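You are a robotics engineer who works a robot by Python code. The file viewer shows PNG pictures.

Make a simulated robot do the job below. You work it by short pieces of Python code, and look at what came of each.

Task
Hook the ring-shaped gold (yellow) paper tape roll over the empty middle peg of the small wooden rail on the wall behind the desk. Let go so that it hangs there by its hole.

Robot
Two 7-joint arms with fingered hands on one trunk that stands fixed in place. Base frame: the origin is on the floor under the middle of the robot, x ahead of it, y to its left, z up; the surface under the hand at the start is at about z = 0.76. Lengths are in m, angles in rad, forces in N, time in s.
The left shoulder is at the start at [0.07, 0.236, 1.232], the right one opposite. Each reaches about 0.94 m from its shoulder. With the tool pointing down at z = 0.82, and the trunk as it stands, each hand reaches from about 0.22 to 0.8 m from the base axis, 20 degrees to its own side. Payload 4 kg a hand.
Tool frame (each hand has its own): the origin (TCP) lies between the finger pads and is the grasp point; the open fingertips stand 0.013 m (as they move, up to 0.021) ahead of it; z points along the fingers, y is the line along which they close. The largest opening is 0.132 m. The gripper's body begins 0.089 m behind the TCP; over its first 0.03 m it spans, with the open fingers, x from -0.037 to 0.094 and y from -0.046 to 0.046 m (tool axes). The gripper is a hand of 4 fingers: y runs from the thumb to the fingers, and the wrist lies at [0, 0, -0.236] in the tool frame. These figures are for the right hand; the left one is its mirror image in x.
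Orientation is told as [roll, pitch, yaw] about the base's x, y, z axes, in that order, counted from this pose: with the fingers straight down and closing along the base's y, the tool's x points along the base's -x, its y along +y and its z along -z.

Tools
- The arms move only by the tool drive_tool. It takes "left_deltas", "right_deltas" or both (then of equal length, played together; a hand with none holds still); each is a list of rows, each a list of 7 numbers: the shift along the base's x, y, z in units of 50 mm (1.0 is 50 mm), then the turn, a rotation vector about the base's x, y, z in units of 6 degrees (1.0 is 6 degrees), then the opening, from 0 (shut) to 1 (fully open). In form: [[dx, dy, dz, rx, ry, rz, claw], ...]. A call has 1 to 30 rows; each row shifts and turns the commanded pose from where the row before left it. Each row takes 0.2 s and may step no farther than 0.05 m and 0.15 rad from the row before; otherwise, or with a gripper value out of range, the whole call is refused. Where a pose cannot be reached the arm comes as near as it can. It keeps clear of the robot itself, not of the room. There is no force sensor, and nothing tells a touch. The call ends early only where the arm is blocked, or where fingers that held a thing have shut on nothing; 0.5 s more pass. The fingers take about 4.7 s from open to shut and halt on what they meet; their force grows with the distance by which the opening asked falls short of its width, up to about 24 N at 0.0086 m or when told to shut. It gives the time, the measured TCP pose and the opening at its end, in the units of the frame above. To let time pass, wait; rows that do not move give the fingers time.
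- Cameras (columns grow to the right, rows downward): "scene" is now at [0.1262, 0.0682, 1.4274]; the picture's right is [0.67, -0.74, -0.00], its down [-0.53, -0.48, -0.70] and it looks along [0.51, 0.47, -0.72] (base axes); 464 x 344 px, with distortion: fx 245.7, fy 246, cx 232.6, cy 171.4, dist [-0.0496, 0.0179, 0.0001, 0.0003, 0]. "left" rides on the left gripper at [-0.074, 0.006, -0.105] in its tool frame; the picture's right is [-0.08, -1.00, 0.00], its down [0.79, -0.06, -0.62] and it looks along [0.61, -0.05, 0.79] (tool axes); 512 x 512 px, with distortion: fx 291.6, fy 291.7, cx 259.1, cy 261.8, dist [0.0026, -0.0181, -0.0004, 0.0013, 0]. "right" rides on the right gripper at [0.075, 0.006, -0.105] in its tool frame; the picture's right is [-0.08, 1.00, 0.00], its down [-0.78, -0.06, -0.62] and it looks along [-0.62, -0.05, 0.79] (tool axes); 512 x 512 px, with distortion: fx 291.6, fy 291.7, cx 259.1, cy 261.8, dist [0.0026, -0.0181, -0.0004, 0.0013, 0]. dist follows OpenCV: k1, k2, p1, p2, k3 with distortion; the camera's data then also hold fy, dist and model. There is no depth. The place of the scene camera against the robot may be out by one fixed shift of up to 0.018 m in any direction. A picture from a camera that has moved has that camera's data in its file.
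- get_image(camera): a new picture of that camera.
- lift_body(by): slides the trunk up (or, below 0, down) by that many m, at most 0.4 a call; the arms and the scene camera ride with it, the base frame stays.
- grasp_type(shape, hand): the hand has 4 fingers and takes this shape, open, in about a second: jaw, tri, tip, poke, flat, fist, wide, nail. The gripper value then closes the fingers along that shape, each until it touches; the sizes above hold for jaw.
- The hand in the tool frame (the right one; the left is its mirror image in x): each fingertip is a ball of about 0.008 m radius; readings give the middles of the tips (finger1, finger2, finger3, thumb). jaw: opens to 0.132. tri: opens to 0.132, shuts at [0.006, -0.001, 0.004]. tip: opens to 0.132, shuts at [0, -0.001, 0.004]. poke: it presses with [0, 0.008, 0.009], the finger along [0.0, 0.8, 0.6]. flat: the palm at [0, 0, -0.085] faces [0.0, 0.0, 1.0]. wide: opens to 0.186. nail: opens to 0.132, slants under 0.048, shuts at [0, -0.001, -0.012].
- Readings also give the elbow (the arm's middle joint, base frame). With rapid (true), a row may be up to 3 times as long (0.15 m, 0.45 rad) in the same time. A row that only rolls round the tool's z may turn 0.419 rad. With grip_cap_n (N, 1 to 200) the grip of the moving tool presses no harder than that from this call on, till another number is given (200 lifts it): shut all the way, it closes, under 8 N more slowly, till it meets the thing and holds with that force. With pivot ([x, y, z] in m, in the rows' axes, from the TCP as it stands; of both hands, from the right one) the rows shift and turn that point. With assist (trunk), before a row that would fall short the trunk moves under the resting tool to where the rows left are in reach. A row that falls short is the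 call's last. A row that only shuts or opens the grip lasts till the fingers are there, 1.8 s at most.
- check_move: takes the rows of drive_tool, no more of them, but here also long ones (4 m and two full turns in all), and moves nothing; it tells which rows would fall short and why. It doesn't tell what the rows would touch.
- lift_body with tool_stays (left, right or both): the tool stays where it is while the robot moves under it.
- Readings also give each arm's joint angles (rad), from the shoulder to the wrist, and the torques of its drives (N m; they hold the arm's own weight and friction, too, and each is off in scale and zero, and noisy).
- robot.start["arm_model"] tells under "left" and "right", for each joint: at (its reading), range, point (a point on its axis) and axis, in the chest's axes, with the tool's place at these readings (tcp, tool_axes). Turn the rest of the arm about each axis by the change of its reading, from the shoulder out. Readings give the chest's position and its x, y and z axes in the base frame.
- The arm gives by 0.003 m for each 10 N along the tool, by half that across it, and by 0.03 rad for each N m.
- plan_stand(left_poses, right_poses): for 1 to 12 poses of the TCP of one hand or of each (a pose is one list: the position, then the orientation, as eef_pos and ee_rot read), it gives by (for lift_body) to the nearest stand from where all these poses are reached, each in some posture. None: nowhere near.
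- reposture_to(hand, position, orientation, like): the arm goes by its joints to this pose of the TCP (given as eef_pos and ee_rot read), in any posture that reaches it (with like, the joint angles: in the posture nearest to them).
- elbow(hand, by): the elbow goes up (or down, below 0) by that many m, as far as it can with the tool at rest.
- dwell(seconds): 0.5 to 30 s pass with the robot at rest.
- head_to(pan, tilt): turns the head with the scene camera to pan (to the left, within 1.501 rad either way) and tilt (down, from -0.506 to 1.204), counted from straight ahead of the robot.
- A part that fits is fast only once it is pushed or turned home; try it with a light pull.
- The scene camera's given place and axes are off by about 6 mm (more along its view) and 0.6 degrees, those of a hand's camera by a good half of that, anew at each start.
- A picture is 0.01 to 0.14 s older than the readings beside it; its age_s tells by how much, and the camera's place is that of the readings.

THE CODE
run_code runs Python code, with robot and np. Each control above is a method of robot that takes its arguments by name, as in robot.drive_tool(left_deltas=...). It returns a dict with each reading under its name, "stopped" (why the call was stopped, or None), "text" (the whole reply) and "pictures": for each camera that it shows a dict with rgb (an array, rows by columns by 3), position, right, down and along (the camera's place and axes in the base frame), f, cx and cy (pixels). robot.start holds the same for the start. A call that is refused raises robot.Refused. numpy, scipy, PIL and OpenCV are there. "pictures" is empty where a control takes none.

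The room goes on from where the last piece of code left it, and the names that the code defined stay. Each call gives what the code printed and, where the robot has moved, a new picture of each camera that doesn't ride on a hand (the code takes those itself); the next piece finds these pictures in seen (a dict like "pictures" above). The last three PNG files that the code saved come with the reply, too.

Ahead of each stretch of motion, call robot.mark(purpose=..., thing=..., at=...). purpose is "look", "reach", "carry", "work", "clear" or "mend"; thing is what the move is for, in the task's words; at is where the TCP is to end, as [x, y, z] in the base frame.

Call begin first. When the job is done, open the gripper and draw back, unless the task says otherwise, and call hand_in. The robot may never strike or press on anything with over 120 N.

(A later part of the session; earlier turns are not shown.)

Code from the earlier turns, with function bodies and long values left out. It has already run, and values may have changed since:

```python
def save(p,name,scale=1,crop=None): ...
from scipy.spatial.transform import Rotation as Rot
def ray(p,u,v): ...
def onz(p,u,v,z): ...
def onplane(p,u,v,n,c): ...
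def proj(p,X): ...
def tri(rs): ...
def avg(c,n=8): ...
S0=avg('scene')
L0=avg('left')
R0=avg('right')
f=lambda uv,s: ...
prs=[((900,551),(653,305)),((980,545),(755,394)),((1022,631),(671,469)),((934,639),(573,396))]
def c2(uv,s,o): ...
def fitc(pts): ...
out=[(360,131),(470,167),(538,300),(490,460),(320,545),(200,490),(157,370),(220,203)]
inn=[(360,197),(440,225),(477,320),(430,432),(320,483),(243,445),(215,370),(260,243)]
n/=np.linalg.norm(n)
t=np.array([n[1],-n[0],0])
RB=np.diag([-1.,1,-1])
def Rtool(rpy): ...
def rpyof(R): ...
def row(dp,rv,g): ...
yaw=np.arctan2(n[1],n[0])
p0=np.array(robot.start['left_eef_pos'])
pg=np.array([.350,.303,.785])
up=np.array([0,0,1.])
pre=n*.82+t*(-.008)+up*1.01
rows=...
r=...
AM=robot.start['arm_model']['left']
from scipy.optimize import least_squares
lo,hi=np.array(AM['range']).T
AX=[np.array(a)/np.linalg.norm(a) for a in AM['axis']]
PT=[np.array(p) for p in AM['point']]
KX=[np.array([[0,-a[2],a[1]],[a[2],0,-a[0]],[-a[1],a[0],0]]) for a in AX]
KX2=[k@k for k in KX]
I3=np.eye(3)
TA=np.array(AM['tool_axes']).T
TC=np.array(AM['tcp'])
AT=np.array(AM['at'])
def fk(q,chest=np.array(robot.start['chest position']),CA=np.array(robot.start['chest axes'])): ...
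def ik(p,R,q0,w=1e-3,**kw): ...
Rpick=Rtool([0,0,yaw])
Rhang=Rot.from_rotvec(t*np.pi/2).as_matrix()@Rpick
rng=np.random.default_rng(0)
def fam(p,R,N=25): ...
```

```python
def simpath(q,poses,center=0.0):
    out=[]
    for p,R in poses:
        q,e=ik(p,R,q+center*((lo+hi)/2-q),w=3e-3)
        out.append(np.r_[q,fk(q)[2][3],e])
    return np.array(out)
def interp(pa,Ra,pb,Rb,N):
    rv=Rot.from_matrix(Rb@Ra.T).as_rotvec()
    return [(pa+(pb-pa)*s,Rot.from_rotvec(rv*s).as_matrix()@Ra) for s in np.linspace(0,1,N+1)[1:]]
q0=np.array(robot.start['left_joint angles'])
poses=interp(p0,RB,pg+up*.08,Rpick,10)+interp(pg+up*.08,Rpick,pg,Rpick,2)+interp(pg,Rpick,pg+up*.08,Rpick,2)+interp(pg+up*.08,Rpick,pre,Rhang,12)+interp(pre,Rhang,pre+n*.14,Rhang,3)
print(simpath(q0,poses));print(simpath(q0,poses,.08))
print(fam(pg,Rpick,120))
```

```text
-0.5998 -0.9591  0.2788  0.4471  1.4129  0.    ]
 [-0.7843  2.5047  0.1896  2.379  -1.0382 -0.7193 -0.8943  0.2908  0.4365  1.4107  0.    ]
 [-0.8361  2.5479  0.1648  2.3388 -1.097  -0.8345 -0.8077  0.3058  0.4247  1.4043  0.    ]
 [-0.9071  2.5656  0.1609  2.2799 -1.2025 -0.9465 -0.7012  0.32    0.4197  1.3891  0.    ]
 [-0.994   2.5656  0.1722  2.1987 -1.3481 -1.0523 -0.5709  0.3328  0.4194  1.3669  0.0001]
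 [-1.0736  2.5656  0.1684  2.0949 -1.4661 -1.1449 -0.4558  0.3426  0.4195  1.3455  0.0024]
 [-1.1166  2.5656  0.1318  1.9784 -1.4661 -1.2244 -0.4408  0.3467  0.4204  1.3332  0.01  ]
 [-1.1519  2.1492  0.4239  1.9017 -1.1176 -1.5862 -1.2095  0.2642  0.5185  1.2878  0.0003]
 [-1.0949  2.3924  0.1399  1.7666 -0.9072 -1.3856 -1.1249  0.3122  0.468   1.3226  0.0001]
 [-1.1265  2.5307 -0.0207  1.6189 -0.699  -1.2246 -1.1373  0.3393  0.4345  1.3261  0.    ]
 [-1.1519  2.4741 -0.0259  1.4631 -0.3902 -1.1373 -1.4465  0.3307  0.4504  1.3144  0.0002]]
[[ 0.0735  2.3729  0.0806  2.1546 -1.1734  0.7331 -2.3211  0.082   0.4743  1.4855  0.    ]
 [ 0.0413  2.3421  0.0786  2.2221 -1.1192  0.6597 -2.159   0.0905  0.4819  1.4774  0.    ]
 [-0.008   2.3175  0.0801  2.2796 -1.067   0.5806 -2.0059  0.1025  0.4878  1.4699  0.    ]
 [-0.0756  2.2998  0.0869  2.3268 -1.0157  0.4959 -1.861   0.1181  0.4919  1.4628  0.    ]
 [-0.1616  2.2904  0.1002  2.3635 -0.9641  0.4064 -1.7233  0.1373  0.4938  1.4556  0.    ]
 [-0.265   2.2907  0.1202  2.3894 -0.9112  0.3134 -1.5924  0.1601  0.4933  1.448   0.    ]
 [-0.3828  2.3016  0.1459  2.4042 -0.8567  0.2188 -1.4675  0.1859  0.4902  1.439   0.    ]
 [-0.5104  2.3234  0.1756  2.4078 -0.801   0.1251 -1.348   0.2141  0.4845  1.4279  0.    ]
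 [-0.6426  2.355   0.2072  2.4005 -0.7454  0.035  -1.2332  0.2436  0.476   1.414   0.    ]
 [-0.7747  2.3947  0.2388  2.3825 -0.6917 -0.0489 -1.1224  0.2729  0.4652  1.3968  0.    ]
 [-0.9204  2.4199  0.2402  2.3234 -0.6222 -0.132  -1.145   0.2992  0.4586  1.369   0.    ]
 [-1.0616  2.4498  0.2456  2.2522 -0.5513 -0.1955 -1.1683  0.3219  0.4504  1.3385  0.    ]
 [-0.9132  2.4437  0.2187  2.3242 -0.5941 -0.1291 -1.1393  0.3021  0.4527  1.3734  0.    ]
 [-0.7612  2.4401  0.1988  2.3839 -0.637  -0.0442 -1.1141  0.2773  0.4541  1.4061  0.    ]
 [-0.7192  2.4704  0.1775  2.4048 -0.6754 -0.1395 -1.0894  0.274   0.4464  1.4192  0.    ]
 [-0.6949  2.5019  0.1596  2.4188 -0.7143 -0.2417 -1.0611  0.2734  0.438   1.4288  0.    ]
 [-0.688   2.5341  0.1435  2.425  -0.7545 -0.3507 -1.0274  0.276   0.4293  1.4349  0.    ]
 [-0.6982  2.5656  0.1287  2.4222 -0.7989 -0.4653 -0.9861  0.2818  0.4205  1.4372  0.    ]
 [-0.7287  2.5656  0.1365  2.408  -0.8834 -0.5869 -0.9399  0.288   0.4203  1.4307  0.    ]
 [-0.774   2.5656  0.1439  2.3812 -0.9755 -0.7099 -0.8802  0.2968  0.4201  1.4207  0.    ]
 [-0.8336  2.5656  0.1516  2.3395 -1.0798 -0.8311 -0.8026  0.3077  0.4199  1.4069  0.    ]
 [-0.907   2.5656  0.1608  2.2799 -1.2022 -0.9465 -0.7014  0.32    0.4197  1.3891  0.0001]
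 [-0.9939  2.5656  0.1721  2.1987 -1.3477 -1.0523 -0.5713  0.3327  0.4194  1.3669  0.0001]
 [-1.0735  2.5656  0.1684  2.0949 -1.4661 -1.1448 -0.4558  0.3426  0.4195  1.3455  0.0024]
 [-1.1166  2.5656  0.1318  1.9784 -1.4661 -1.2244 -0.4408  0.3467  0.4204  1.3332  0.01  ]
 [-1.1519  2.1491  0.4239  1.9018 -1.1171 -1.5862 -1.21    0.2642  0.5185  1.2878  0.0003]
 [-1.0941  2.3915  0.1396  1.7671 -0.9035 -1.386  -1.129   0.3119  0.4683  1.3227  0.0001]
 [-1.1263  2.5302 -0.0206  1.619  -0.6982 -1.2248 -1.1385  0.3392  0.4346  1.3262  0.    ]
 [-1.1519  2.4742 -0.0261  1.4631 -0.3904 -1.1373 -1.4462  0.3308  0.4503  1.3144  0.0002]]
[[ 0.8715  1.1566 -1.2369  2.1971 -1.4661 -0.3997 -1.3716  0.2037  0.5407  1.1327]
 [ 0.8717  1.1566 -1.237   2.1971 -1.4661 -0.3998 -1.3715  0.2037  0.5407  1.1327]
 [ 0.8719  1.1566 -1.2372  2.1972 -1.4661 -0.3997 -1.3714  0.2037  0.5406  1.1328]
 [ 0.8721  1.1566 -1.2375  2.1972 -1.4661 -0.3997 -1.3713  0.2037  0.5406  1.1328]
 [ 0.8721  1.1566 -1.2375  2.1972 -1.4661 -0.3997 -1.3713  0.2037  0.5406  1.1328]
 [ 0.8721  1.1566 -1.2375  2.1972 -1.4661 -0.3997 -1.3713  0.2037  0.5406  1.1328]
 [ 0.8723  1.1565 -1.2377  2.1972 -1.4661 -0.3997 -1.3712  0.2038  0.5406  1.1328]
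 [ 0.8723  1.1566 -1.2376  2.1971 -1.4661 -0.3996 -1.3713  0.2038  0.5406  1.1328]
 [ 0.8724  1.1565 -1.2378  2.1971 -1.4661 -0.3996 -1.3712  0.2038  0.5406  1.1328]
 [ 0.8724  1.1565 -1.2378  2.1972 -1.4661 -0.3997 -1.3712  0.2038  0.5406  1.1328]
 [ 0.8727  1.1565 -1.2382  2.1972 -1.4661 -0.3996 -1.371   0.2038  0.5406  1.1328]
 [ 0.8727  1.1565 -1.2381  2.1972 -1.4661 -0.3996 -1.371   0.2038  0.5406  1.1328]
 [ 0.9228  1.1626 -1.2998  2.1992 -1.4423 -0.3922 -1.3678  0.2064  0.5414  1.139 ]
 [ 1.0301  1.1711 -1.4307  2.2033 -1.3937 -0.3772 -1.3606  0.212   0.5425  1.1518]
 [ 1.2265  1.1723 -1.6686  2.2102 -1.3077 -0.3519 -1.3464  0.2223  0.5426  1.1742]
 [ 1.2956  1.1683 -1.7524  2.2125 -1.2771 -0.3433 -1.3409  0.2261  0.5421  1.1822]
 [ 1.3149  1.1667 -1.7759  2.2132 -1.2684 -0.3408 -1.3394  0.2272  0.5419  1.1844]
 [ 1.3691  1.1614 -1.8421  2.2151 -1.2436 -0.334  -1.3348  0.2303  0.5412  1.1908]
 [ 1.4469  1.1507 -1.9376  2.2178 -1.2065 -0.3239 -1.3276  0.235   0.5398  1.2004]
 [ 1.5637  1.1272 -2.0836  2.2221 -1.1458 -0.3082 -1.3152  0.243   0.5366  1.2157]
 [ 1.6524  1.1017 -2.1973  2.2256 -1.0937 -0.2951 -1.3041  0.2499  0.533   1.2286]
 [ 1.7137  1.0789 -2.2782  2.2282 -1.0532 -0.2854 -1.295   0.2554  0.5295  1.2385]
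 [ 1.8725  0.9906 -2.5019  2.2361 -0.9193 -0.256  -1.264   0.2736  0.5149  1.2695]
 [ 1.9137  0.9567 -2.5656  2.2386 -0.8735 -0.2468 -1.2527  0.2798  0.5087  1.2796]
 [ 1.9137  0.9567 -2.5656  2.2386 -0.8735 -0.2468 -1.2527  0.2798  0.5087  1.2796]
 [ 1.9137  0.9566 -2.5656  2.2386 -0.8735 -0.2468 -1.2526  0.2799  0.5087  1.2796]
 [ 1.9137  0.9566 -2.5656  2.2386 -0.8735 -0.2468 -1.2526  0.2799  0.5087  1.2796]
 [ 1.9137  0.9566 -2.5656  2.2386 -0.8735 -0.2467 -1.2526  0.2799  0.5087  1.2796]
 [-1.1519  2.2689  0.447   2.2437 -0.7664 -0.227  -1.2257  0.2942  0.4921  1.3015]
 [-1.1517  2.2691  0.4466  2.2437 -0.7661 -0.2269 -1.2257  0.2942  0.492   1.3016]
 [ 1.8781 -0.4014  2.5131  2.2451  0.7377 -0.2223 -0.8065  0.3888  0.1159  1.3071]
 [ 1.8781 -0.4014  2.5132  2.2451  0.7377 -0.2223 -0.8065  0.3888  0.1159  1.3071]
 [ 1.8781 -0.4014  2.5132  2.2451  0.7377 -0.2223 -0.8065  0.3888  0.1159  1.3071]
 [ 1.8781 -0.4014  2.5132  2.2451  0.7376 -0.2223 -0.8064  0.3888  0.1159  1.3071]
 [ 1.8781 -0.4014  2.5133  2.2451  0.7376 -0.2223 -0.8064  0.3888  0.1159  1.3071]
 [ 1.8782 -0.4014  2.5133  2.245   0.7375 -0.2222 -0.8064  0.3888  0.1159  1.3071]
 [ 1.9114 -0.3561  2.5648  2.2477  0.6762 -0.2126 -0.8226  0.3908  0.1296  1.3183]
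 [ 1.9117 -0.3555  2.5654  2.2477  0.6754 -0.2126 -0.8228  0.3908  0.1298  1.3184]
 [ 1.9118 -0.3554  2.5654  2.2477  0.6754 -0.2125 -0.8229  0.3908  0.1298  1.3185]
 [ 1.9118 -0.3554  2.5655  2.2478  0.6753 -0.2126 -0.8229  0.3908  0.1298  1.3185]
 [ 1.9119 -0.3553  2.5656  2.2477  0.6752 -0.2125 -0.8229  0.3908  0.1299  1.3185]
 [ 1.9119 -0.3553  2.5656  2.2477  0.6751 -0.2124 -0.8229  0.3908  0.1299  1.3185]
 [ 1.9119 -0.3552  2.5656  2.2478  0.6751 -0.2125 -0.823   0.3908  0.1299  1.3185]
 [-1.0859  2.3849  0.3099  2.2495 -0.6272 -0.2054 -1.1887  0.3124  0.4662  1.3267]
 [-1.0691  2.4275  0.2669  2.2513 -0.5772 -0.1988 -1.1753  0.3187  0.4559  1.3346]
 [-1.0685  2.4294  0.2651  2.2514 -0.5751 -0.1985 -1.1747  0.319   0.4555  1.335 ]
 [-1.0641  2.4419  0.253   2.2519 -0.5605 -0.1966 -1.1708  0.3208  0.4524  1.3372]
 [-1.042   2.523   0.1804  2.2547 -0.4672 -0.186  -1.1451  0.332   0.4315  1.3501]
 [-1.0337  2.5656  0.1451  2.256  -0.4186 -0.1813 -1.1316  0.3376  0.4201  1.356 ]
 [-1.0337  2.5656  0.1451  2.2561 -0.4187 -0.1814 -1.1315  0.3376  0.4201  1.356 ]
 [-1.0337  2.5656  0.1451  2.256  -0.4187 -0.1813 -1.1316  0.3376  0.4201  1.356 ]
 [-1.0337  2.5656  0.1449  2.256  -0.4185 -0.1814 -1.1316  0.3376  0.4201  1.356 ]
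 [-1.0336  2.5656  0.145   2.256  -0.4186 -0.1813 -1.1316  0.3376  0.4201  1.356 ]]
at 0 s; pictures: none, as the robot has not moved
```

```python
pab=np.array([.350,.303,.91])
for guess in ([1.1,1.17,-1.5,2.3,-1.3,-.2,-1.3],[1.4,1.16,-1.87,2.3,-1.2,-.2,-1.3],[1.8,1.1,-2.2,2.3,-1.1,-.2,-1.3]):
    qa,e=ik(pab,Rpick,np.array(guess));print(qa,e)
    for s in np.linspace(0,1,9):
        a,B,pts=fk(q0+(qa-q0)*s);print('  ',a,B[:,2],pts[3])
qa,e=ik(pab,Rpick,np.array([1.4,1.16,-1.87,2.3,-1.2,-.2,-1.3]))
poses=interp(pab,Rpick,pg,Rpick,2)+interp(pg,Rpick,pg+up*.08,Rpick,2)+interp(pg+up*.08,Rpick,pre,Rhang,12)+interp(pre,Rhang,pre+n*.14,Rhang,3)
print(simpath(qa,poses,.04))
```

```text
[ 1.7749  1.2158 -1.8406  2.4107 -1.4661 -0.011  -1.1592] 1.1457541831527847e-05
   [0.3707 0.4188 1.1638] [ 0.0022 -0.0001 -1.    ] [0.0718 0.4647 1.4945]
   [0.3439 0.458  1.1272] [ 0.0518 -0.0761 -0.9958] [0.0307 0.5056 1.4485]
   [0.3262 0.4657 1.0764] [ 0.0735 -0.1612 -0.9842] [0.0097 0.5387 1.3925]
   [0.3204 0.4461 1.0238] [ 0.0685 -0.2402 -0.9683] [0.0108 0.5628 1.3348]
   [0.3234 0.4084 0.9789] [ 0.0407 -0.2939 -0.955 ] [0.0327 0.5776 1.2837]
   [0.3297 0.3643 0.946 ] [ 0.0009 -0.3042 -0.9526] [0.0712 0.5831 1.2465]
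   [0.3357 0.326  0.9246] [-0.0327 -0.2587 -0.9654] [0.1198 0.5797 1.2282]
   [0.3414 0.3035 0.9127] [-0.0384 -0.1548 -0.9872] [0.171  0.5682 1.231 ]
   [0.35  0.303 0.91 ] [ 0. -0. -1.] [0.217  0.5498 1.2544]
[ 1.775   1.2157 -1.8406  2.4107 -1.4661 -0.011  -1.1591] 7.042098841761388e-06
   [0.3707 0.4188 1.1638] [ 0.0022 -0.0001 -1.    ] [0.0718 0.4647 1.4945]
   [0.3439 0.458  1.1272] [ 0.0518 -0.0761 -0.9958] [0.0307 0.5056 1.4485]
   [0.3262 0.4657 1.0764] [ 0.0735 -0.1612 -0.9842] [0.0097 0.5387 1.3925]
   [0.3204 0.4461 1.0238] [ 0.0685 -0.2402 -0.9683] [0.0108 0.5628 1.3348]
   [0.3234 0.4084 0.9789] [ 0.0407 -0.294  -0.955 ] [0.0327 0.5776 1.2837]
   [0.3297 0.3643 0.946 ] [ 0.0009 -0.3042 -0.9526] [0.0712 0.5831 1.2465]
   [0.3357 0.326  0.9246] [-0.0327 -0.2587 -0.9654] [0.1198 0.5797 1.2282]
   [0.3414 0.3035 0.9127] [-0.0384 -0.1548 -0.9872] [0.171  0.5682 1.2311]
   [0.35  0.303 0.91 ] [ 0. -0. -1.] [0.217  0.5498 1.2544]
[ 2.0169  1.1771 -2.1296  2.4152 -1.3519  0.0049 -1.1525] 6.082042997551783e-06
   [0.3707 0.4188 1.1638] [ 0.0022 -0.0001 -1.    ] [0.0718 0.4647 1.4945]
   [0.3425 0.4599 1.1254] [ 0.0639 -0.0939 -0.9935] [0.0248 0.5074 1.4451]
   [0.3261 0.4636 1.0707] [ 0.095  -0.1997 -0.9753] [0.002  0.5413 1.3841]
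   [0.3242 0.4357 1.0158] [ 0.0937 -0.2971 -0.9503] [0.0055 0.5654 1.3226]
   [0.3309 0.3886 0.9716] [ 0.062  -0.362  -0.9301] [0.033  0.5793 1.2712]
   [0.3381 0.3381 0.9412] [ 0.0133 -0.3724 -0.928 ] [0.0776 0.5832 1.2388]
   [0.342  0.2998 0.922 ] [-0.0289 -0.3146 -0.9488] [0.1302 0.578  1.2303]
   [0.3443 0.286  0.911 ] [-0.0384 -0.1868 -0.9817] [0.1804 0.5649 1.2469]
   [0.35  0.303 0.91 ] [ 0. -0. -1.] [0.2189 0.5452 1.2855]
[[ 1.5961  1.1932 -1.8834  2.3297 -1.3517 -0.1907 -1.23    0.2253  0.5465  1.2266  0.    ]
 [ 1.428   1.1536 -1.9143  2.2172 -1.2158 -0.3264 -1.3292  0.2339  0.5402  1.198   0.    ]
 [ 1.4807  1.187  -1.8317  2.2908 -1.3293 -0.2506 -1.2662  0.2261  0.5453  1.21    0.    ]
 [ 1.5352  1.2108 -1.7423  2.3535 -1.4333 -0.153  -1.2107  0.2204  0.5488  1.2216  0.    ]
 [ 1.6484  1.2061 -1.8371  2.3767 -1.4661 -0.2412 -1.1773  0.2217  0.5483  1.2359  0.    ]
 [ 1.8126  1.185  -2.0099  2.3936 -1.4661 -0.334  -1.1422  0.225   0.5458  1.257   0.    ]
 [ 1.9417  1.1538 -2.1617  2.4017 -1.4661 -0.4373 -1.1063  0.229   0.5416  1.2757  0.    ]
 [ 2.0358  1.1148 -2.2929  2.3997 -1.4661 -0.5503 -1.0679  0.2342  0.5361  1.2919  0.    ]
 [ 2.0983  1.0695 -2.4074  2.3863 -1.4661 -0.671  -1.0246  0.2412  0.5291  1.3056  0.    ]
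 [ 2.1342  1.017  -2.5104  2.36   -1.4661 -0.7957 -0.9725  0.2506  0.5203  1.317   0.    ]
 [ 2.1345  1.0081 -2.5656  2.3127 -1.4661 -0.9298 -0.9686  0.2523  0.5193  1.3169  0.0037]
 [ 2.1016  1.0509 -2.5656  2.2522 -1.4661 -1.0852 -1.0171  0.2443  0.5276  1.3046  0.0081]
 [ 2.0562  1.0664 -2.5656  2.1813 -1.4661 -1.2363 -1.0304  0.2433  0.5305  1.2944  0.0087]
 [ 1.7299  1.2881 -2.1494  2.1178 -1.2568 -1.4865 -1.4915  0.1926  0.5609  1.2348  0.0005]
 [ 1.8581  1.1288 -2.4133  1.995  -1.3878 -1.5529 -1.1702  0.2366  0.5397  1.2574  0.0002]
 [ 1.8609  1.0234 -2.5355  1.8604 -1.4061 -1.6211 -1.0091  0.2646  0.5219  1.2637  0.0001]
 [ 1.8087  0.8924 -2.5656  1.6859 -1.4661 -1.5343 -0.8591  0.3003  0.4944  1.2613  0.0239]
 [ 1.7369  1.2042 -2.5656  1.6011  0.7129 -1.1848 -3.002   0.2122  0.5528  1.2296  0.0069]
 [ 1.6624  1.1822 -2.453   1.4451  0.5532 -1.0817 -2.8743  0.221   0.5485  1.2219  0.    ]]
at 0 s; pictures: none, as the robot has not moved
```

```python
ql,e=ik(pg+up*.10,Rpick,np.array([-0.7612,2.4401,0.1988,2.3839,-0.637,-0.0442,-1.1141]));print(ql,e)
for cpre in (.78,.82):
  for guess in ([0,.3,.2,1.95,.6,-.5,1.5],[0,.7,-.3,1.95,1.,-.6,1.9]):
    qb,e=ik(n*cpre-.008*t+up*1.01,Rhang,np.array(guess));print(qb,e)
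    for s in np.linspace(0,1,9):
        a,B,pts=fk(ql+(qb-ql)*s);print('  ',np.array([a@n,a@t,a[2]]),B[:,2],pts[3])
print(robot.check_move(left_deltas=[row(pg+up*.08-p0,[0,0,yaw],.6),row(-up*.095,[0,0,0],.6)])['text'])
```

```text
[-0.685   2.4373  0.1933  2.4086 -0.6606  0.005  -1.1037] 5.649239166762315e-06
[-0.122   0.2103  0.2031  2.0661  0.6823 -0.4665  1.4993] 5.769444992857111e-06
   [0.4613 0.0391 0.885 ] [ 0.  0. -1.] [0.2631 0.455  1.4209]
   [0.474  0.1269 0.9109] [ 0.2489 -0.304  -0.9196] [0.2084 0.5203 1.3761]
   [0.5127 0.1948 0.9691] [ 0.5259 -0.4847 -0.699 ] [0.1534 0.5636 1.3119]
   [0.5717 0.2253 1.0428] [ 0.7683 -0.504  -0.3947] [0.1043 0.5816 1.2334]
   [0.641  0.212  1.1097] [ 0.928  -0.3627 -0.0849] [0.0665 0.5729 1.1476]
   [0.7078 0.1617 1.1484] [ 0.9836 -0.0992  0.1508] [0.0431 0.5382 1.0627]
   [0.7596 0.0923 1.1446] [0.9422 0.2201 0.2528] [0.0351 0.4801 0.987 ]
   [0.7861 0.0279 1.0951] [0.8337 0.5161 0.1968] [0.0414 0.4031 0.9283]
   [ 0.78  -0.008  1.01 ] [0.6981 0.7161 0.    ] [0.0586 0.3132 0.8927]
[-0.1415  0.7251 -0.2106  2.0257  1.1608 -0.646   1.744 ] 5.986912363182925e-06
   [0.4613 0.0391 0.885 ] [ 0.  0. -1.] [0.2631 0.455  1.4209]
   [0.4803 0.1227 0.9042] [ 0.2546 -0.2763 -0.9267] [0.2187 0.508  1.3893]
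   [0.5232 0.1877 0.9528] [ 0.5333 -0.4335 -0.7265] [0.1742 0.5479 1.344 ]
   [0.5838 0.2186 1.0161] [ 0.7762 -0.4412 -0.4504] [0.1334 0.573  1.2875]
   [0.6518 0.2094 1.0751] [ 0.9379 -0.3042 -0.167 ] [0.0993 0.5819 1.2228]
   [0.7152 0.1655 1.1117] [ 0.9967 -0.0593  0.0554] [0.0743 0.5744 1.1539]
   [0.7628 0.1016 1.1137] [0.9576 0.2352 0.1663] [0.0598 0.5507 1.0852]
   [0.7861 0.0373 1.0776] [0.8461 0.5131 0.1442] [0.056  0.5119 1.0212]
   [ 0.78  -0.008  1.01 ] [0.6981 0.7161 0.    ] [0.0623 0.46   0.9663]
[-0.0443  0.2616  0.2348  1.9504  0.6211 -0.4733  1.5662] 5.73406391965813e-06
   [0.4613 0.0391 0.885 ] [ 0.  0. -1.] [0.2631 0.455  1.4209]
   [0.4852 0.13   0.9152] [ 0.267  -0.2882 -0.9196] [0.2081 0.5189 1.3791]
   [0.534  0.1971 0.9778] [ 0.553  -0.4532 -0.6991] [0.154  0.5621 1.3174]
   [0.6007 0.2238 1.0545] [ 0.7939 -0.4616 -0.3957] [0.1073 0.5812 1.2408]
   [0.6746 0.2057 1.1225] [ 0.9443 -0.3171 -0.0877] [0.073  0.5749 1.1562]
   [0.7436 0.1515 1.1599] [ 0.9876 -0.0588  0.1457] [0.0541 0.5437 1.0716]
   [0.7964 0.0813 1.1528] [0.9368 0.2484 0.2462] [0.0514 0.4899 0.9954]
   [0.824  0.0203 1.0991] [0.8265 0.5294 0.1915] [0.063  0.4173 0.9353]
   [ 0.82  -0.008  1.01 ] [ 0.6981  0.7161 -0.    ] [0.085  0.3314 0.8976]
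[-0.0834  0.7666 -0.1908  1.9104  1.0449 -0.6702  1.8751] 5.763395724344411e-06
   [0.4613 0.0391 0.885 ] [ 0.  0. -1.] [0.2631 0.455  1.4209]
   [0.4921 0.123  0.9066] [ 0.2687 -0.2538 -0.9292] [0.2183 0.5068 1.3916]
   [0.5452 0.1855 0.9561] [ 0.5531 -0.3905 -0.7359] [0.1743 0.5463 1.3485]
   [0.6131 0.2128 1.0187] [ 0.7939 -0.3862 -0.4697] [0.1346 0.5717 1.2938]
   [0.6852 0.2007 1.0758] [ 0.9486 -0.2488 -0.1958] [0.1024 0.5818 1.2306]
   [0.7502 0.156  1.1104] [ 0.9997 -0.0144  0.0213] [0.0799 0.5762 1.1629]
   [0.7985 0.0936 1.1112] [0.9555 0.2626 0.1348] [0.0686 0.5552 1.095 ]
   [0.823  0.0329 1.0756] [0.8431 0.5232 0.1245] [0.0686 0.5196 1.0314]
   [ 0.82  -0.008  1.01 ] [0.6981 0.7161 0.    ] [0.0788 0.4712 0.9763]
every row is in reach
left fingertips at the last pose, as now bent (base frame): [[0.311, 0.371, 0.767], [0.295, 0.354, 0.767], [0.279, 0.338, 0.767], [0.403, 0.25, 0.768]]
at 0 s; pictures: scene
```

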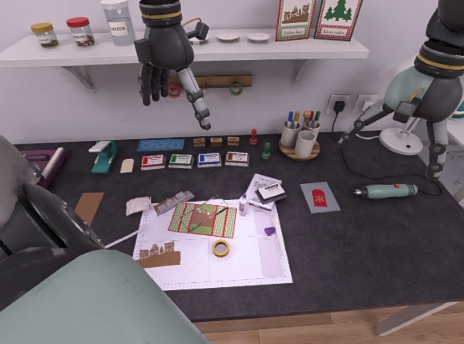

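```python
def W(c,tt,z): return n*c+t*tt+up*z
def Wi(p): return np.array([p@n,p@t,p[2]])
from scipy.interpolate import PchipInterpolator as PI
def carry(pa,pb,N=18,thend=90):
    a=Wi(pa);b=Wi(pb)
    S=[0,.12,.3,.55,.8,1]
    K=np.array([[a[0],a[1],a[2],0],[a[0]+.003,a[1],a[2]+.035,2],[a[0]+.06,a[1]-.015,a[2]+.095,18],[a[0]+.19,b[1]+.015,b[2]-.075,48],[b[0]-.06,b[1]+.003,b[2]-.02,76],[b[0],b[1],b[2],thend]])
    F=PI(S,K)
    return [(W(*F(s)[:3]),Rot.from_rotvec(t*np.radians(F(s)[3])).as_matrix()@Rpick) for s in np.linspace(0,1,N+1)[1:]]
pab=np.array([.350,.303,.86])
qa,e=ik(pab,Rpick,np.array([1.4,1.16,-1.87,2.3,-1.2,-.2,-1.3]));print(qa)
pg=np.array([.350,.303,.782])
poses=interp(pab,Rpick,pg,Rpick,3)+carry(pg,W(.84,-.008,1.01))+interp(W(.84,-.008,1.01),Rhang,W(.96,-.008,1.01),Rhang,3)
print(simpath(qa,poses,.0));print(simpath(qa,poses,.15))
print('glue',Wi(onz(S0,729/3,642/3,.762)))
```

```text
[ 1.5674  1.2054 -1.8     2.3472 -1.4042 -0.1631 -1.2157]
[[ 1.5101  1.1915 -1.8328  2.3064 -1.346  -0.2288 -1.252   0.2253  0.5461  1.2147  0.    ]
 [ 1.454   1.1744 -1.8627  2.2606 -1.2841 -0.2861 -1.2926  0.229   0.5434  1.2045  0.    ]
 [ 1.3993  1.1543 -1.8896  2.2104 -1.2189 -0.3345 -1.3365  0.233   0.5402  1.194   0.    ]
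 [ 1.4323  1.1646 -1.8751  2.2446 -1.2613 -0.317  -1.3035  0.2312  0.5419  1.2003  0.    ]
 [ 1.4681  1.1707 -1.8606  2.2835 -1.3094 -0.3082 -1.2608  0.2305  0.5428  1.2067  0.    ]
 [ 1.5095  1.1783 -1.847   2.3263 -1.3681 -0.3164 -1.2133  0.2293  0.544   1.2139  0.    ]
 [ 1.5546  1.1901 -1.8386  2.3701 -1.4424 -0.3603 -1.1646  0.2263  0.5459  1.2215  0.    ]
 [ 1.7082  1.1836 -1.973   2.4063 -1.4661 -0.415  -1.1158  0.2274  0.5454  1.2418  0.    ]
 [ 1.8655  1.1578 -2.1345  2.4262 -1.4661 -0.4765 -1.0738  0.2309  0.5421  1.2639  0.    ]
 [ 1.9799  1.1246 -2.2713  2.4278 -1.4661 -0.5624 -1.04    0.2348  0.5376  1.2821  0.    ]
 [ 2.0551  1.0885 -2.3856  2.4125 -1.4661 -0.6675 -1.011   0.2394  0.5324  1.2961  0.    ]
 [ 2.0985  1.0525 -2.4793  2.3829 -1.4661 -0.7807 -0.9834  0.245   0.5268  1.3061  0.    ]
 [ 2.1219  1.0173 -2.5565  2.3439 -1.4661 -0.8893 -0.9548  0.2511  0.521   1.3134  0.    ]
 [ 2.1112  1.0511 -2.5656  2.288  -1.4661 -1.0123 -1.0041  0.2435  0.5276  1.3062  0.0034]
 [ 2.0851  1.0714 -2.5656  2.2236 -1.4661 -1.1388 -1.0351  0.2402  0.5314  1.2987  0.0034]
 [ 2.0483  1.0675 -2.5656  2.15   -1.4661 -1.2528 -1.0362  0.2435  0.5307  1.2929  0.0012]
 [ 2.0296  1.0971 -2.5656  2.0828 -1.3579 -1.3629 -1.1629  0.2367  0.5359  1.2857  0.0003]
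 [ 1.9763  1.0491 -2.5656  2.0043 -1.3982 -1.4298 -1.075   0.2524  0.5273  1.2823  0.0037]
 [ 1.9203  0.9992 -2.5656  1.9203 -1.4661 -1.4842 -0.9564  0.2684  0.5175  1.2769  0.0057]
 [ 1.8802  0.9734 -2.5656  1.8466 -1.4661 -1.5341 -0.9232  0.2769  0.5122  1.2711  0.0072]
 [ 1.843   0.9487 -2.5656  1.7788 -1.4661 -1.5726 -0.891   0.2848  0.5069  1.2652  0.0081]
 [ 1.8075  0.8806 -2.5656  1.6514 -1.3918 -1.5132 -0.9329  0.3033  0.4916  1.2617  0.0321]
 [ 1.7308  1.2014 -2.5656  1.5837  0.7178 -1.1712 -3.002   0.213   0.5524  1.2289  0.0028]
 [ 1.6706  1.1797 -2.4642  1.4456  0.5492 -1.0837 -2.8662  0.2216  0.5483  1.223   0.    ]]
[[ 1.387   1.2001 -1.6861  2.3032 -1.3993 -0.2404 -1.2578  0.2209  0.5471  1.2005  0.    ]
 [ 1.2293  1.1883 -1.5924  2.2537 -1.3828 -0.3109 -1.3066  0.2187  0.5451  1.1785  0.    ]
 [ 1.0925  1.1716 -1.5163  2.1996 -1.3562 -0.374  -1.3618  0.2156  0.5425  1.1584  0.    ]
 [ 1.0483  1.1764 -1.4115  2.2321 -1.4309 -0.3625 -1.329   0.2122  0.5434  1.1557  0.    ]
 [ 1.1119  1.1819 -1.4336  2.273  -1.4661 -0.3462 -1.2801  0.2151  0.5442  1.1651  0.    ]
 [ 1.2852  1.191  -1.5801  2.3206 -1.4661 -0.3371 -1.2233  0.2208  0.5456  1.1875  0.0001]
 [ 1.4997  1.1953 -1.7737  2.3689 -1.4661 -0.3646 -1.1668  0.2245  0.5465  1.215   0.0001]
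 [ 1.7078  1.1838 -1.9725  2.4062 -1.4661 -0.4151 -1.1161  0.2274  0.5454  1.2418  0.0001]
 [ 1.8653  1.1578 -2.1342  2.4261 -1.4661 -0.4766 -1.074   0.2308  0.5421  1.2638  0.0001]
 [ 1.9797  1.1247 -2.2711  2.4278 -1.4661 -0.5624 -1.0402  0.2347  0.5376  1.282   0.    ]
 [ 2.0549  1.0886 -2.3854  2.4124 -1.4661 -0.6675 -1.0111  0.2394  0.5324  1.296   0.    ]
 [ 2.0984  1.0526 -2.4791  2.3828 -1.4661 -0.7807 -0.9836  0.2449  0.5268  1.3061  0.    ]
 [ 2.1218  1.0175 -2.5562  2.3438 -1.4661 -0.8893 -0.9551  0.2511  0.521   1.3134  0.    ]
 [ 2.1112  1.051  -2.5656  2.288  -1.4661 -1.0122 -1.004   0.2435  0.5276  1.3062  0.0034]
 [ 2.0851  1.0713 -2.5656  2.2235 -1.4661 -1.1387 -1.035   0.2402  0.5314  1.2987  0.0034]
 [ 1.8098  1.2486 -2.2011  2.1497 -1.4661 -1.3335 -1.2731  0.2039  0.5561  1.2461  0.0018]
 [ 2.0204  1.1349 -2.5349  2.0875 -1.3129 -1.3775 -1.2458  0.2272  0.5419  1.28    0.0005]
 [ 1.9767  1.0497 -2.5656  2.0045 -1.3964 -1.43   -1.0773  0.2522  0.5274  1.2823  0.0037]
 [ 1.9202  0.9991 -2.5656  1.9202 -1.4661 -1.4842 -0.9563  0.2684  0.5175  1.2769  0.0057]
 [ 1.8802  0.9733 -2.5656  1.8465 -1.4661 -1.5341 -0.9232  0.2769  0.5122  1.2711  0.0072]
 [ 1.8429  0.9486 -2.5656  1.7787 -1.4661 -1.5725 -0.891   0.2848  0.5069  1.2651  0.0081]
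 [ 1.8076  0.8806 -2.5656  1.6513 -1.3914 -1.5131 -0.9332  0.3033  0.4916  1.2617  0.0321]
 [ 1.7307  1.2014 -2.5656  1.5837  0.7179 -1.1712 -3.002   0.213   0.5524  1.2289  0.0028]
 [ 1.6197  1.194  -2.3946  1.4425  0.5725 -1.0716 -2.9145  0.2179  0.5498  1.2165  0.    ]]
glue [0.5862 0.1038 0.762 ]
at 0 s; pictures: none, as the robot has not moved
```

```python
ch0=np.array(robot.start['chest position'])
for dz in (.14,.21):
    ch=ch0+up*dz
    q,e=ik(pab,Rpick,np.array([.3,.8,-.7,1.9,-1.2,-.6,-1.3]),chest=ch);print(dz,q,e)
    out=[]
    for p,R in poses:
        qc=q.copy(); qc[4]*=.7; qc[5]*=.7
        q,e=ik(p,R,qc,w=3e-3,chest=ch)
        out.append(np.r_[q,fk(q,chest=ch)[2][3],e])
    print(np.array(out))
qp,_=ik(pg+up*.03,Rpick,np.array([1.2,1.17,-1.5,2.3,-1.3,-.2,-1.3]))
qb,_=ik(W(.84,-.008,1.01),Rhang,np.array([0,.7,-.3,1.95,1.,-.6,1.9]));print(qp,qb)
for s in np.linspace(0,1,9):
    a,B,pts=fk(qp+(qb-qp)*s);print('  ',Wi(a),Wi(B[:,2]),pts[3])
```

```text
0.14 [ 0.454   1.0378 -0.8875  2.0308 -1.4661 -0.5858 -1.5714] 6.907812635681937e-06
[[ 0.5062  1.0469 -1.0285  1.9727 -1.3326 -0.5927 -1.6344  0.179   0.5219  1.2078  0.    ]
 [ 0.5513  1.0408 -1.1536  1.9101 -1.2131 -0.5933 -1.6934  0.185   0.5198  1.2083  0.    ]
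 [ 0.5903  1.0236 -1.2664  1.8433 -1.1037 -0.5867 -1.7473  0.1919  0.5156  1.2061  0.    ]
 [ 0.671   1.0487 -1.3408  1.8939 -1.1182 -0.5738 -1.6855  0.1991  0.5204  1.2203  0.    ]
 [ 0.7549  1.07   -1.4149  1.949  -1.136  -0.5762 -1.6203  0.2057  0.5244  1.2343  0.    ]
 [ 0.8424  1.0931 -1.4888  2.0085 -1.1576 -0.6025 -1.5548  0.2109  0.5287  1.2494  0.    ]
 [ 0.9309  1.1204 -1.5639  2.0679 -1.182  -0.6701 -1.4944  0.2134  0.5336  1.2653  0.    ]
 [ 1.0165  1.1413 -1.6411  2.1132 -1.2075 -0.7551 -1.4412  0.2153  0.5374  1.2793  0.    ]
 [ 1.0968  1.1502 -1.7207  2.1379 -1.2276 -0.8386 -1.397   0.2186  0.539   1.2905  0.    ]
 [ 1.1695  1.1531 -1.8027  2.1419 -1.2336 -0.9341 -1.3696  0.2219  0.5397  1.2997  0.    ]
 [ 1.2306  1.1536 -1.8826  2.1275 -1.2181 -1.0385 -1.365   0.2245  0.5401  1.3072  0.0001]
 [ 1.276   1.1574 -1.9518  2.1001 -1.1691 -1.1452 -1.3962  0.225   0.541   1.3128  0.0001]
 [ 1.3104  1.1732 -2.0128  2.0696 -1.0554 -1.2467 -1.4934  0.2211  0.5439  1.318   0.    ]
 [ 1.4389  1.1754 -2.2037  2.0391 -0.8193 -1.3259 -1.6529  0.2226  0.5454  1.3333  0.0001]
 [ 1.6208  1.1011 -2.485   1.99   -0.6236 -1.3746 -1.6967  0.2446  0.5357  1.3562  0.0001]
 [ 1.6458  0.9639 -2.5656  1.8956 -0.8599 -1.4079 -1.358   0.2828  0.5102  1.362   0.0022]
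 [ 1.5968  0.8729 -2.5656  1.7866 -1.0796 -1.4447 -1.0866  0.3062  0.4898  1.3521  0.0046]
 [ 1.5502  0.8203 -2.5656  1.6874 -1.1849 -1.4787 -0.9454  0.3181  0.477   1.3409  0.0058]
 [ 1.5084  0.783  -2.5656  1.5927 -1.2393 -1.5082 -0.8624  0.3254  0.4675  1.3299  0.0068]
 [ 1.4712  0.7541 -2.5656  1.5047 -1.2594 -1.5318 -0.8178  0.3303  0.46    1.3198  0.0078]
 [ 1.4385  0.7308 -2.5656  1.4271 -1.2547 -1.5493 -0.8014  0.3336  0.4537  1.3106  0.0087]
 [ 1.4609  0.7484 -2.5656  1.3525 -0.8502 -1.4803 -1.2242  0.331   0.4585  1.317   0.0302]
 [ 1.3505  0.9391 -2.5656  1.2399  0.6229 -1.241  -2.569   0.2772  0.5049  1.2988  0.0003]
 [ 1.2887  0.9184 -2.4564  1.0743  0.4747 -1.1201 -2.4659  0.2802  0.4986  1.2859  0.    ]]
0.21 [ 0.3047  0.9503 -0.8429  1.8426 -1.2856 -0.6897 -1.818 ] 6.498268672288203e-06
[[ 0.356   0.9524 -0.9738  1.7761 -1.156  -0.6698 -1.8768  0.1633  0.5025  1.2399  0.    ]
 [ 0.4008  0.9393 -1.0891  1.7036 -1.0435 -0.6461 -1.9292  0.1714  0.4985  1.2385  0.    ]
 [ 0.4395  0.9148 -1.1922  1.625  -0.9438 -0.6172 -1.9748  0.1797  0.492   1.2346  0.    ]
 [ 0.5001  0.9471 -1.2559  1.6826 -0.9616 -0.613  -1.9068  0.1867  0.4991  1.2476  0.    ]
 [ 0.5639  0.9773 -1.3207  1.7452 -0.9774 -0.6245 -1.8385  0.1931  0.5055  1.2609  0.    ]
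 [ 0.6301  1.0108 -1.3853  1.8129 -0.9892 -0.6608 -1.7746  0.1981  0.5125  1.2755  0.    ]
 [ 0.6945  1.0501 -1.4491  1.8809 -0.9896 -0.7387 -1.7257  0.2001  0.5204  1.2912  0.    ]
 [ 0.7532  1.0841 -1.5095  1.9335 -0.9827 -0.8332 -1.6943  0.2007  0.527   1.3049  0.    ]
 [ 0.8039  1.107  -1.5647  1.964  -0.9665 -0.9247 -1.6816  0.2015  0.5312  1.3151  0.    ]
 [ 0.843   1.1267 -1.6158  1.9743 -0.9169 -1.0242 -1.7066  0.2009  0.5348  1.3231  0.    ]
 [ 0.8738  1.1483 -1.6712  1.9692 -0.8033 -1.1257 -1.7905  0.1983  0.5386  1.3302  0.    ]
 [ 0.9297  1.1698 -1.7774  1.9543 -0.5876 -1.2144 -1.9469  0.1968  0.5424  1.3391  0.    ]
 [ 1.0684  1.167  -1.9992  1.9289 -0.3088 -1.2768 -2.1114  0.2056  0.5428  1.3525  0.0001]
 [ 1.256   1.114  -2.285   1.8849 -0.0846 -1.323  -2.1815  0.2288  0.5359  1.3687  0.0001]
 [ 1.3858  1.0295 -2.5068  1.8217  0.043  -1.3664 -2.1614  0.2562  0.5227  1.3816  0.0001]
 [ 1.3273  0.9978 -2.5656  1.7234  0.542  -1.3895 -2.5447  0.2596  0.5172  1.3679  0.0004]
 [ 1.2473  0.9547 -2.5656  1.6004  0.86   -1.391  -2.7837  0.2645  0.5082  1.3491  0.0002]
 [ 1.1975  0.9137 -2.5656  1.4882  0.994  -1.3932 -2.8652  0.2698  0.4992  1.3355  0.0001]
 [ 1.1594  0.8783 -2.5656  1.3824  1.0533 -1.3959 -2.885   0.2741  0.491   1.3242  0.0001]
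 [ 1.128   0.8471 -2.5656  1.2846  1.0675 -1.3996 -2.8684  0.2774  0.4836  1.3145  0.0001]
 [ 1.1011  0.8191 -2.5656  1.1976  1.0528 -1.4048 -2.8299  0.28    0.4767  1.3058  0.    ]
 [ 1.0614  0.8511 -2.4127  1.0925  0.8273 -1.272  -2.6964  0.2715  0.482   1.3025  0.    ]
 [ 1.0167  0.8372 -2.294   0.9403  0.6508 -1.1453 -2.5794  0.271   0.4769  1.293   0.    ]
 [ 0.9638  0.7774 -2.2001  0.7208  0.5008 -1.0025 -2.4626  0.2767  0.4602  1.2757  0.    ]]
[ 1.2028  1.1906 -1.5465  2.2602 -1.4071 -0.3059 -1.3013] [-0.0509  0.778  -0.1801  1.8507  0.9811 -0.6708  1.934 ]
   [0.4613 0.0391 0.812 ] [-0.  0. -1.] [0.217  0.5455 1.1762]
   [0.4445 0.1559 0.8201] [-0.0542  0.325  -0.9442] [0.2224 0.5372 1.1507]
   [0.4485 0.2578 0.8585] [-0.0464  0.6119 -0.7896] [0.2219 0.5285 1.123 ]
   [0.4823 0.3305 0.916 ] [ 0.0483  0.8187 -0.5722] [0.2152 0.5197 1.0941]
   [0.5475 0.3616 0.9762] [ 0.2324  0.9106 -0.3419] [0.2019 0.5107 1.0655]
   [0.6358 0.3422 1.0228] [ 0.4784  0.8655 -0.1486] [0.1821 0.5016 1.0384]
   [0.7292 0.2695 1.0442] [ 0.7321  0.6807 -0.0266] [0.156  0.4926 1.0142]
   [0.8046 0.1485 1.0377] [0.926  0.3771 0.0165] [0.1242 0.4835 0.9943]
   [ 0.84  -0.008  1.01 ] [ 1. -0.  0.] [0.0873 0.4743 0.9797]
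at 0 s; pictures: none, as the robot has not moved
```

```python
def sim2(q,poses,ch,pref=None,k=0):
    out=[]
    for p,R in poses:
        qc=q if pref is None else q+k*(pref-q)
        q,e=ik(p,R,qc,w=3e-3,chest=ch)
        out.append(np.r_[q,fk(q,chest=ch)[2][3],e])
    return np.array(out)
ch=ch0+up*.21
q,e=ik(pab,Rpick,np.array([0,.3,0,1.9,-1.4,-.6,-1.8]),chest=ch);print(q,e)
print(sim2(q,poses,ch)[::2])
print(sim2(q,poses,ch,(lo+hi)/2,.1)[::2])
print(sim2(q,poses,ch,np.array([0,.3,0,1.5,0,0,0]),.2)[::2])
def fam(p,R,N=25,ch=ch0):
    out=[]
    for i in range(N):
        q,e=ik(p,R,rng.uniform(lo,hi),chest=ch)
        if e<1e-3 and all(np.abs(q-o[:7]).max()>.15 for o in out): out.append(np.r_[q,fk(q,chest=ch)[2][3]])
    out=np.array(out)
    return out[np.argsort(out[:,2])] if len(out) else out
print(fam(pab,Rpick,60,ch));print(fam(W(.84,-.008,1.01),Rhang,60,ch))
```

```text
[ 0.0957  0.795  -0.4823  1.8127 -1.4661 -0.8264 -1.9117] 1.0934383584575364e-05
[[ 0.0753  0.7772 -0.5033  1.7429 -1.3499 -0.8434 -2.0278  0.1161  0.4673  1.1868  0.    ]
 [ 0.0619  0.7396 -0.5697  1.594  -1.1156 -0.8396 -2.2454  0.1122  0.4562  1.1764  0.    ]
 [ 0.0604  0.7719 -0.5396  1.7045 -1.227  -0.8741 -2.1183  0.1118  0.4652  1.1842  0.    ]
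 [ 0.0444  0.8372 -0.5194  1.8441 -1.2603 -0.9765 -2.0249  0.1073  0.4821  1.1996  0.    ]
 [ 0.0212  0.9334 -0.5373  1.9473 -1.1174 -1.1219 -2.0679  0.1008  0.5041  1.2233  0.    ]
 [ 0.1257  1.1088 -0.8075  1.9833 -0.6161 -1.227  -2.3039  0.1127  0.5354  1.2712  0.0001]
 [ 0.5484  1.2101 -1.483   1.9327  0.1766 -1.2834 -2.7204  0.1507  0.5486  1.3141  0.0002]
 [ 0.9604  1.1185 -2.1041  1.7774  0.7898 -1.3058 -3.002   0.2044  0.5352  1.3282  0.0001]
 [ 1.1273  0.9813 -2.4239  1.5711  1.0302 -1.346  -3.002   0.2491  0.5119  1.3307  0.    ]
 [ 1.1093  0.8909 -2.4967  1.3654  1.1204 -1.3666 -2.9777  0.2668  0.4929  1.316   0.    ]
 [ 1.0552  0.8296 -2.4978  1.1764  1.1181 -1.3711 -2.9183  0.273   0.4781  1.2979  0.    ]
 [ 0.9645  0.844  -2.2055  0.9204  0.7148 -1.1082 -2.6734  0.2639  0.4774  1.2847  0.    ]]
[[ 0.1186  0.8195 -0.5876  1.75   -1.3107 -0.8055 -1.9973  0.1248  0.4765  1.1973  0.    ]
 [ 0.1869  0.8273 -0.7958  1.6058 -1.0538 -0.7454 -2.1339  0.1376  0.475   1.1991  0.    ]
 [ 0.2639  0.9032 -0.8853  1.7248 -1.1097 -0.743  -1.9783  0.1495  0.4923  1.2214  0.    ]
 [ 0.3237  0.992  -0.9517  1.8639 -1.1229 -0.8429 -1.8635  0.1538  0.5114  1.2476  0.    ]
 [ 0.3669  1.0735 -1.0136  1.9546 -1.0542 -1.0136 -1.8498  0.1526  0.5271  1.2717  0.    ]
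 [ 0.4529  1.1585 -1.18    1.9746 -0.7377 -1.1834 -2.0392  0.1525  0.5412  1.2984  0.0001]
 [ 0.853   1.2061 -1.7826  1.9339 -0.0985 -1.2861 -2.3799  0.1798  0.5482  1.337   0.0002]
 [ 1.3455  1.0505 -2.4786  1.8194  0.184  -1.3644 -2.3062  0.2484  0.5264  1.3759  0.0001]
 [ 1.2474  0.9547 -2.5656  1.6004  0.8593 -1.3911 -2.7831  0.2645  0.5082  1.3491  0.0002]
 [ 1.1594  0.8782 -2.5656  1.3824  1.0532 -1.396  -2.8849  0.2741  0.491   1.3242  0.0001]
 [ 1.1011  0.8191 -2.5656  1.1976  1.0528 -1.4049 -2.8297  0.28    0.4767  1.3058  0.    ]
 [ 1.0237  0.836  -2.3056  0.943   0.6412 -1.1501 -2.5659  0.272   0.4767  1.2942  0.    ]]
[[ 0.12    0.8208 -0.5903  1.7503 -1.3095 -0.8043 -1.9964  0.125   0.4768  1.1976  0.    ]
 [ 0.1804  0.8237 -0.7848  1.6053 -1.0568 -0.7496 -2.1389  0.1364  0.4743  1.198   0.    ]
 [ 0.2282  0.8869 -0.8294  1.7219 -1.1278 -0.7613 -1.9985  0.1436  0.4892  1.2158  0.    ]
 [ 0.2413  0.9614 -0.8336  1.8591 -1.1576 -0.8737 -1.9017  0.1418  0.5061  1.2358  0.    ]
 [ 0.2328  1.0368 -0.837   1.9517 -1.0802 -1.0483 -1.9168  0.1351  0.5217  1.2556  0.    ]
 [ 0.3027  1.143  -1.008   1.9779 -0.6946 -1.2031 -2.1461  0.1354  0.5396  1.2866  0.0001]
 [ 0.7316  1.214  -1.6627  1.9345  0.0112 -1.2868 -2.5164  0.1677  0.5492  1.3283  0.0003]
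 [ 1.3084  1.0644 -2.4496  1.8159  0.2865 -1.361  -2.4132  0.2426  0.5287  1.3707  0.0002]
 [ 1.2478  0.9547 -2.5656  1.6005  0.8579 -1.3911 -2.7818  0.2645  0.5082  1.3492  0.0003]
 [ 1.1596  0.8782 -2.5656  1.3824  1.0522 -1.396  -2.884   0.2741  0.491   1.3242  0.0001]
 [ 1.1012  0.8191 -2.5656  1.1976  1.052  -1.4049 -2.829   0.28    0.4767  1.3058  0.0001]
 [ 1.0305  0.8347 -2.3168  0.9455  0.6316 -1.1547 -2.5526  0.273   0.4766  1.2952  0.    ]]
[[ 1.4343  0.8714 -2.4169  1.9149 -0.6678 -0.3639 -1.4379  0.3034  0.4871  1.3864]
 [ 1.22    0.9827 -2.0943  1.9007 -0.827  -0.4254 -1.5392  0.2661  0.5085  1.3536]
 [ 0.75    1.0457 -1.4617  1.8747 -1.0583 -0.5423 -1.6837  0.2089  0.5195  1.2974]
 [ 0.5941  1.0322 -1.2533  1.8653 -1.1294 -0.585  -1.727   0.1914  0.5175  1.2789]
 [ 0.2637  0.9296 -0.7794  1.8382 -1.3134 -0.7098 -1.8335  0.1496  0.4997  1.2304]
 [ 0.0957  0.795  -0.4822  1.8127 -1.4661 -0.8264 -1.9118  0.1212  0.4723  1.1924]
 [-0.1675  0.2319 -0.2349  1.8292  1.3675 -1.7573  1.2792  0.0428  0.3072  1.1022]
 [-0.2197  0.1488 -0.1228  1.8714  1.0812 -1.7036  1.4442  0.0247  0.2822  1.0997]
 [-0.2512  0.0957 -0.0461  1.8978  0.854  -1.6784  1.586   0.0137  0.2662  1.0994]
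 [-0.269   0.0597  0.0088  1.9133  0.6847 -1.6656  1.6934  0.0074  0.2555  1.0997]
 [-0.2834  0.0206  0.0714  1.927   0.4887 -1.6554  1.8185  0.0023  0.2439  1.1002]
 [-0.2728 -0.1071  0.3044  1.9379 -0.2301 -1.6478  2.2763  0.0049  0.2067  1.1007]
 [-0.2056 -0.1818  0.4726  1.9099 -0.7268 -1.6683  2.5928  0.0264  0.1857  1.0996]
 [-0.1714 -0.2058  0.533   1.8934 -0.8974 -1.6822  2.7011  0.0375  0.1791  1.0994]
 [ 1.4712 -0.4014  2.477   1.9142  0.6746 -0.3661 -0.5825  0.3927  0.1168  1.3852]]
[[ 1.1011  0.8191 -2.5656  1.1976  1.053  -1.4049 -2.83    0.28    0.4767  1.3058]
 [ 1.005   0.8406 -2.4176  1.1573  1.172  -1.3307 -3.002   0.2653  0.4796  1.2899]
 [ 0.6882  0.8797 -1.851   1.1103  1.2933 -1.0403  2.9249  0.2179  0.483   1.2478]
 [ 0.5062  0.8655 -1.5074  1.1156  1.2804 -0.8636  2.779   0.1917  0.4787  1.2254]
 [ 0.1795  0.7246 -0.805   1.1651  1.1508 -0.4811  2.4863  0.1398  0.4478  1.1755]
 [ 0.1109  0.653  -0.6113  1.187   1.0856 -0.3678  2.3916  0.1266  0.4313  1.16  ]
 [ 0.0538  0.5613 -0.408   1.2143  0.9978 -0.2472  2.2798  0.1142  0.4089  1.1436]
 [ 0.0226  0.1476  0.2787  1.3177  0.5108  0.0999  1.7818  0.1072  0.2941  1.1008]
 [ 0.0998 -0.0337  0.5803  1.3458  0.2245  0.1741  1.5254  0.1301  0.24    1.0989]
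 [ 0.2535 -0.1955  0.9435  1.3506 -0.1175  0.1861  1.228   0.1739  0.192   1.1123]
 [ 0.4027 -0.2688  1.2296  1.3353 -0.3619  0.1467  1.013   0.2134  0.1709  1.1311]
 [ 0.6355 -0.2923  1.6459  1.2923 -0.6701  0.0258  0.7279  0.2703  0.1645  1.166 ]
 [ 0.8883 -0.2107  2.1235  1.2257 -0.9592 -0.2031  0.4258  0.3269  0.1881  1.2117]
 [ 1.0765 -0.0457  2.5656  1.1613 -1.1623 -0.5038  0.1559  0.363   0.2359  1.2541]]
at 0 s; pictures: none, as the robot has not moved
```

```python
def best(p,R,q,ch):
    # posture with greatest margin near q
    def res(x):
        a,B,_=fk(x,chest=ch)
        m=np.minimum(x-lo,hi-x)
        return np.r_[a-p,.2*(B-R).ravel(),2e-4*(x-q),2e-3*np.exp(-m/.2)]
    s=least_squares(res,np.clip(q,lo+1e-6,hi-1e-6),bounds=(lo,hi),max_nfev=80)
    return s.x,np.linalg.norm(s.fun[:12])
def Rh(pitch=90,yw=0,roll=0):
    return Rot.from_rotvec(up*np.radians(yw)).as_matrix()@Rot.from_rotvec(t*np.radians(pitch)).as_matrix()@Rot.from_rotvec(up*np.radians(roll)).as_matrix()@Rpick
for dz in (0,-.1,-.2):
  for yw in (0,-15):
    q=np.array([-1.1,2.47,0,1.46,-.39,-1.14,-1.45]);print(dz,yw)
    for c in (.96,.9,.84):
        q,e=best(W(c,-.008,1.01),Rh(90,yw),q,ch0+up*dz);print('  ',c,q,round(e,4))
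print('D')
for dz in (0,.1):
    q=np.array([1.2,1.17,-1.6,2.2,-1.3,-.35,.2]);print(dz)
    for c,tt,z,pi,yw in [(.461,.039,.782,0,0),(.465,.035,.82,3,-45),(.5,.02,.86,15,-45),(.56,0,.89,30,-40),(.63,-.008,.92,45,-33),(.7,-.008,.955,60,-25),(.77,-.008,.985,75,-15),(.81,-.008,1.0,84,-7),(.85,-.008,1.01,90,0),(.9,-.008,1.01,90,0),(.96,-.008,1.01,90,0)]:
        q,e=best(W(c,tt,z),Rh(pi,yw,90-yw),q,ch0+up*dz);print('  ',c,q,round(e,4))
```

```text
0 0
   0.96 [-1.1304  2.2942  0.0906  1.4791 -0.0709 -1.1769 -1.917 ] 0.0001
   0.9 [-1.03    2.2426  0.037   1.7105  0.0431 -1.3419 -2.0621] 0.0
   0.84 [-0.9652  2.2524 -0.0095  1.9107 -0.0185 -1.5019 -2.0015] 0.0
0 -15
   0.96 [-1.1263  2.2533 -0.1636  1.435   0.6571 -0.9871 -2.3376] 0.0001
   0.9 [-1.0641  2.2219 -0.2314  1.6451  0.9396 -1.0857 -2.6413] 0.0001
   0.84 [-1.1487  2.3803 -0.388   1.7997  1.4108 -1.2707 -2.8871] 0.0005
-0.1 0
   0.96 [-0.7907  2.1231  0.0895  1.6194  0.0068 -1.1034 -2.2975] 0.0
   0.9 [-0.6384  2.0848 -0.0312  1.8475  0.0894 -1.2514 -2.4043] 0.0
   0.84 [-0.531   2.126  -0.1462  2.0517  0.0691 -1.399  -2.348 ] 0.0
-0.1 -15
   0.96 [-0.6953  2.1304 -0.2238  1.5976  0.5263 -0.8345 -2.5276] 0.0
   0.9 [-0.5883  2.1986 -0.4019  1.8234  0.6942 -0.9748 -2.62  ] 0.0
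   0.84 [-0.6234  2.3333 -0.541   2.0149  1.0164 -1.1228 -2.7594] 0.0
-0.2 0
   0.96 [-0.495   2.0682  0.1058  1.6733 -0.2161 -1.0069 -2.3569] 0.0
   0.9 [-0.2967  2.0017  0.0106  1.9007 -0.2979 -1.1479 -2.3702] 0.0
   0.84 [-0.139   1.9311 -0.0191  2.1001 -0.5466 -1.281  -2.2492] 0.0
-0.2 -15
   0.96 [-0.3246  2.1275 -0.2857  1.6755  0.2609 -0.7183 -2.5136] 0.0
   0.9 [-0.1345  2.1545 -0.4471  1.9084  0.3056 -0.8375 -2.5793] 0.0
   0.84 [-0.011   2.2118 -0.5779  2.1191  0.3892 -0.9515 -2.6436] 0.0
D
0
   0.461 [ 1.581   1.1183 -2.1173  2.2181 -1.1245 -0.3101  0.2546] 0.0
   0.465 [ 1.7286  1.184  -2.1641  2.3239 -1.1692 -0.3009  0.2932] 0.0
   0.5 [ 1.756   1.4609 -2.0644  2.445  -1.19   -0.4345  0.1286] 0.0
   0.56 [ 1.6732  1.7713 -1.9586  2.4642 -0.9649 -0.5741 -0.2739] 0.0
   0.63 [ 1.6155  1.9097 -1.9919  2.4095 -0.5395 -0.6843 -0.695 ] 0.0
   0.7 [ 1.2822  1.8353 -1.8796  2.3237  0.0825 -0.8066 -1.0726] 0.0
   0.77 [ 1.0518  1.6228 -1.8203  2.1515  0.7535 -0.9514 -1.5774] 0.0
   0.81 [ 0.3757  1.4015 -1.1165  1.9766  1.1317 -0.9921 -2.0736] 0.0
   0.85 [ 0.0601  1.0146 -0.4749  1.7981  1.1098 -0.8014 -2.5796] 0.0
   0.9 [ 0.1665  1.0363 -0.502   1.6395  0.9205 -0.7838 -2.3937] 0.0
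   0.96 [ 0.3226  1.0111 -0.5374  1.4202  0.7211 -0.7015 -2.2452] 0.0
0.1
   0.461 [ 1.1724  1.0553 -1.9298  1.9807 -0.9694 -0.445   0.0495] 0.0
   0.465 [ 1.2781  1.1341 -1.9712  2.1083 -0.9962 -0.4731  0.09  ] 0.0
   0.5 [ 1.1398  1.3899 -1.7875  2.2511 -0.8598 -0.6206 -0.133 ] 0.0
   0.56 [ 1.0136  1.6206 -1.7799  2.2854 -0.3683 -0.6865 -0.5717] 0.0
   0.63 [ 0.8601  1.6694 -1.7685  2.2284  0.1473 -0.7105 -0.9353] 0.0
   0.7 [ 0.7511  1.5876 -1.7425  2.1207  0.6039 -0.7767 -1.2584] 0.0
   0.77 [ 0.5005  1.3971 -1.484   1.9163  1.0145 -0.8568 -1.6719] 0.0
   0.81 [-0.0008  1.0892 -0.7226  1.7464  1.0942 -0.7331 -2.171 ] 0.0
   0.85 [ 0.0254  0.7983 -0.4485  1.5615  1.0525 -0.5481 -2.5222] 0.0
   0.9 [ 0.1362  0.8032 -0.4533  1.3956  0.9158 -0.5194 -2.4071] 0.0
   0.96 [ 0.3091  0.7938 -0.5044  1.151   0.7716 -0.4487 -2.277 ] 0.0
at 0 s; pictures: none, as the robot has not moved
```

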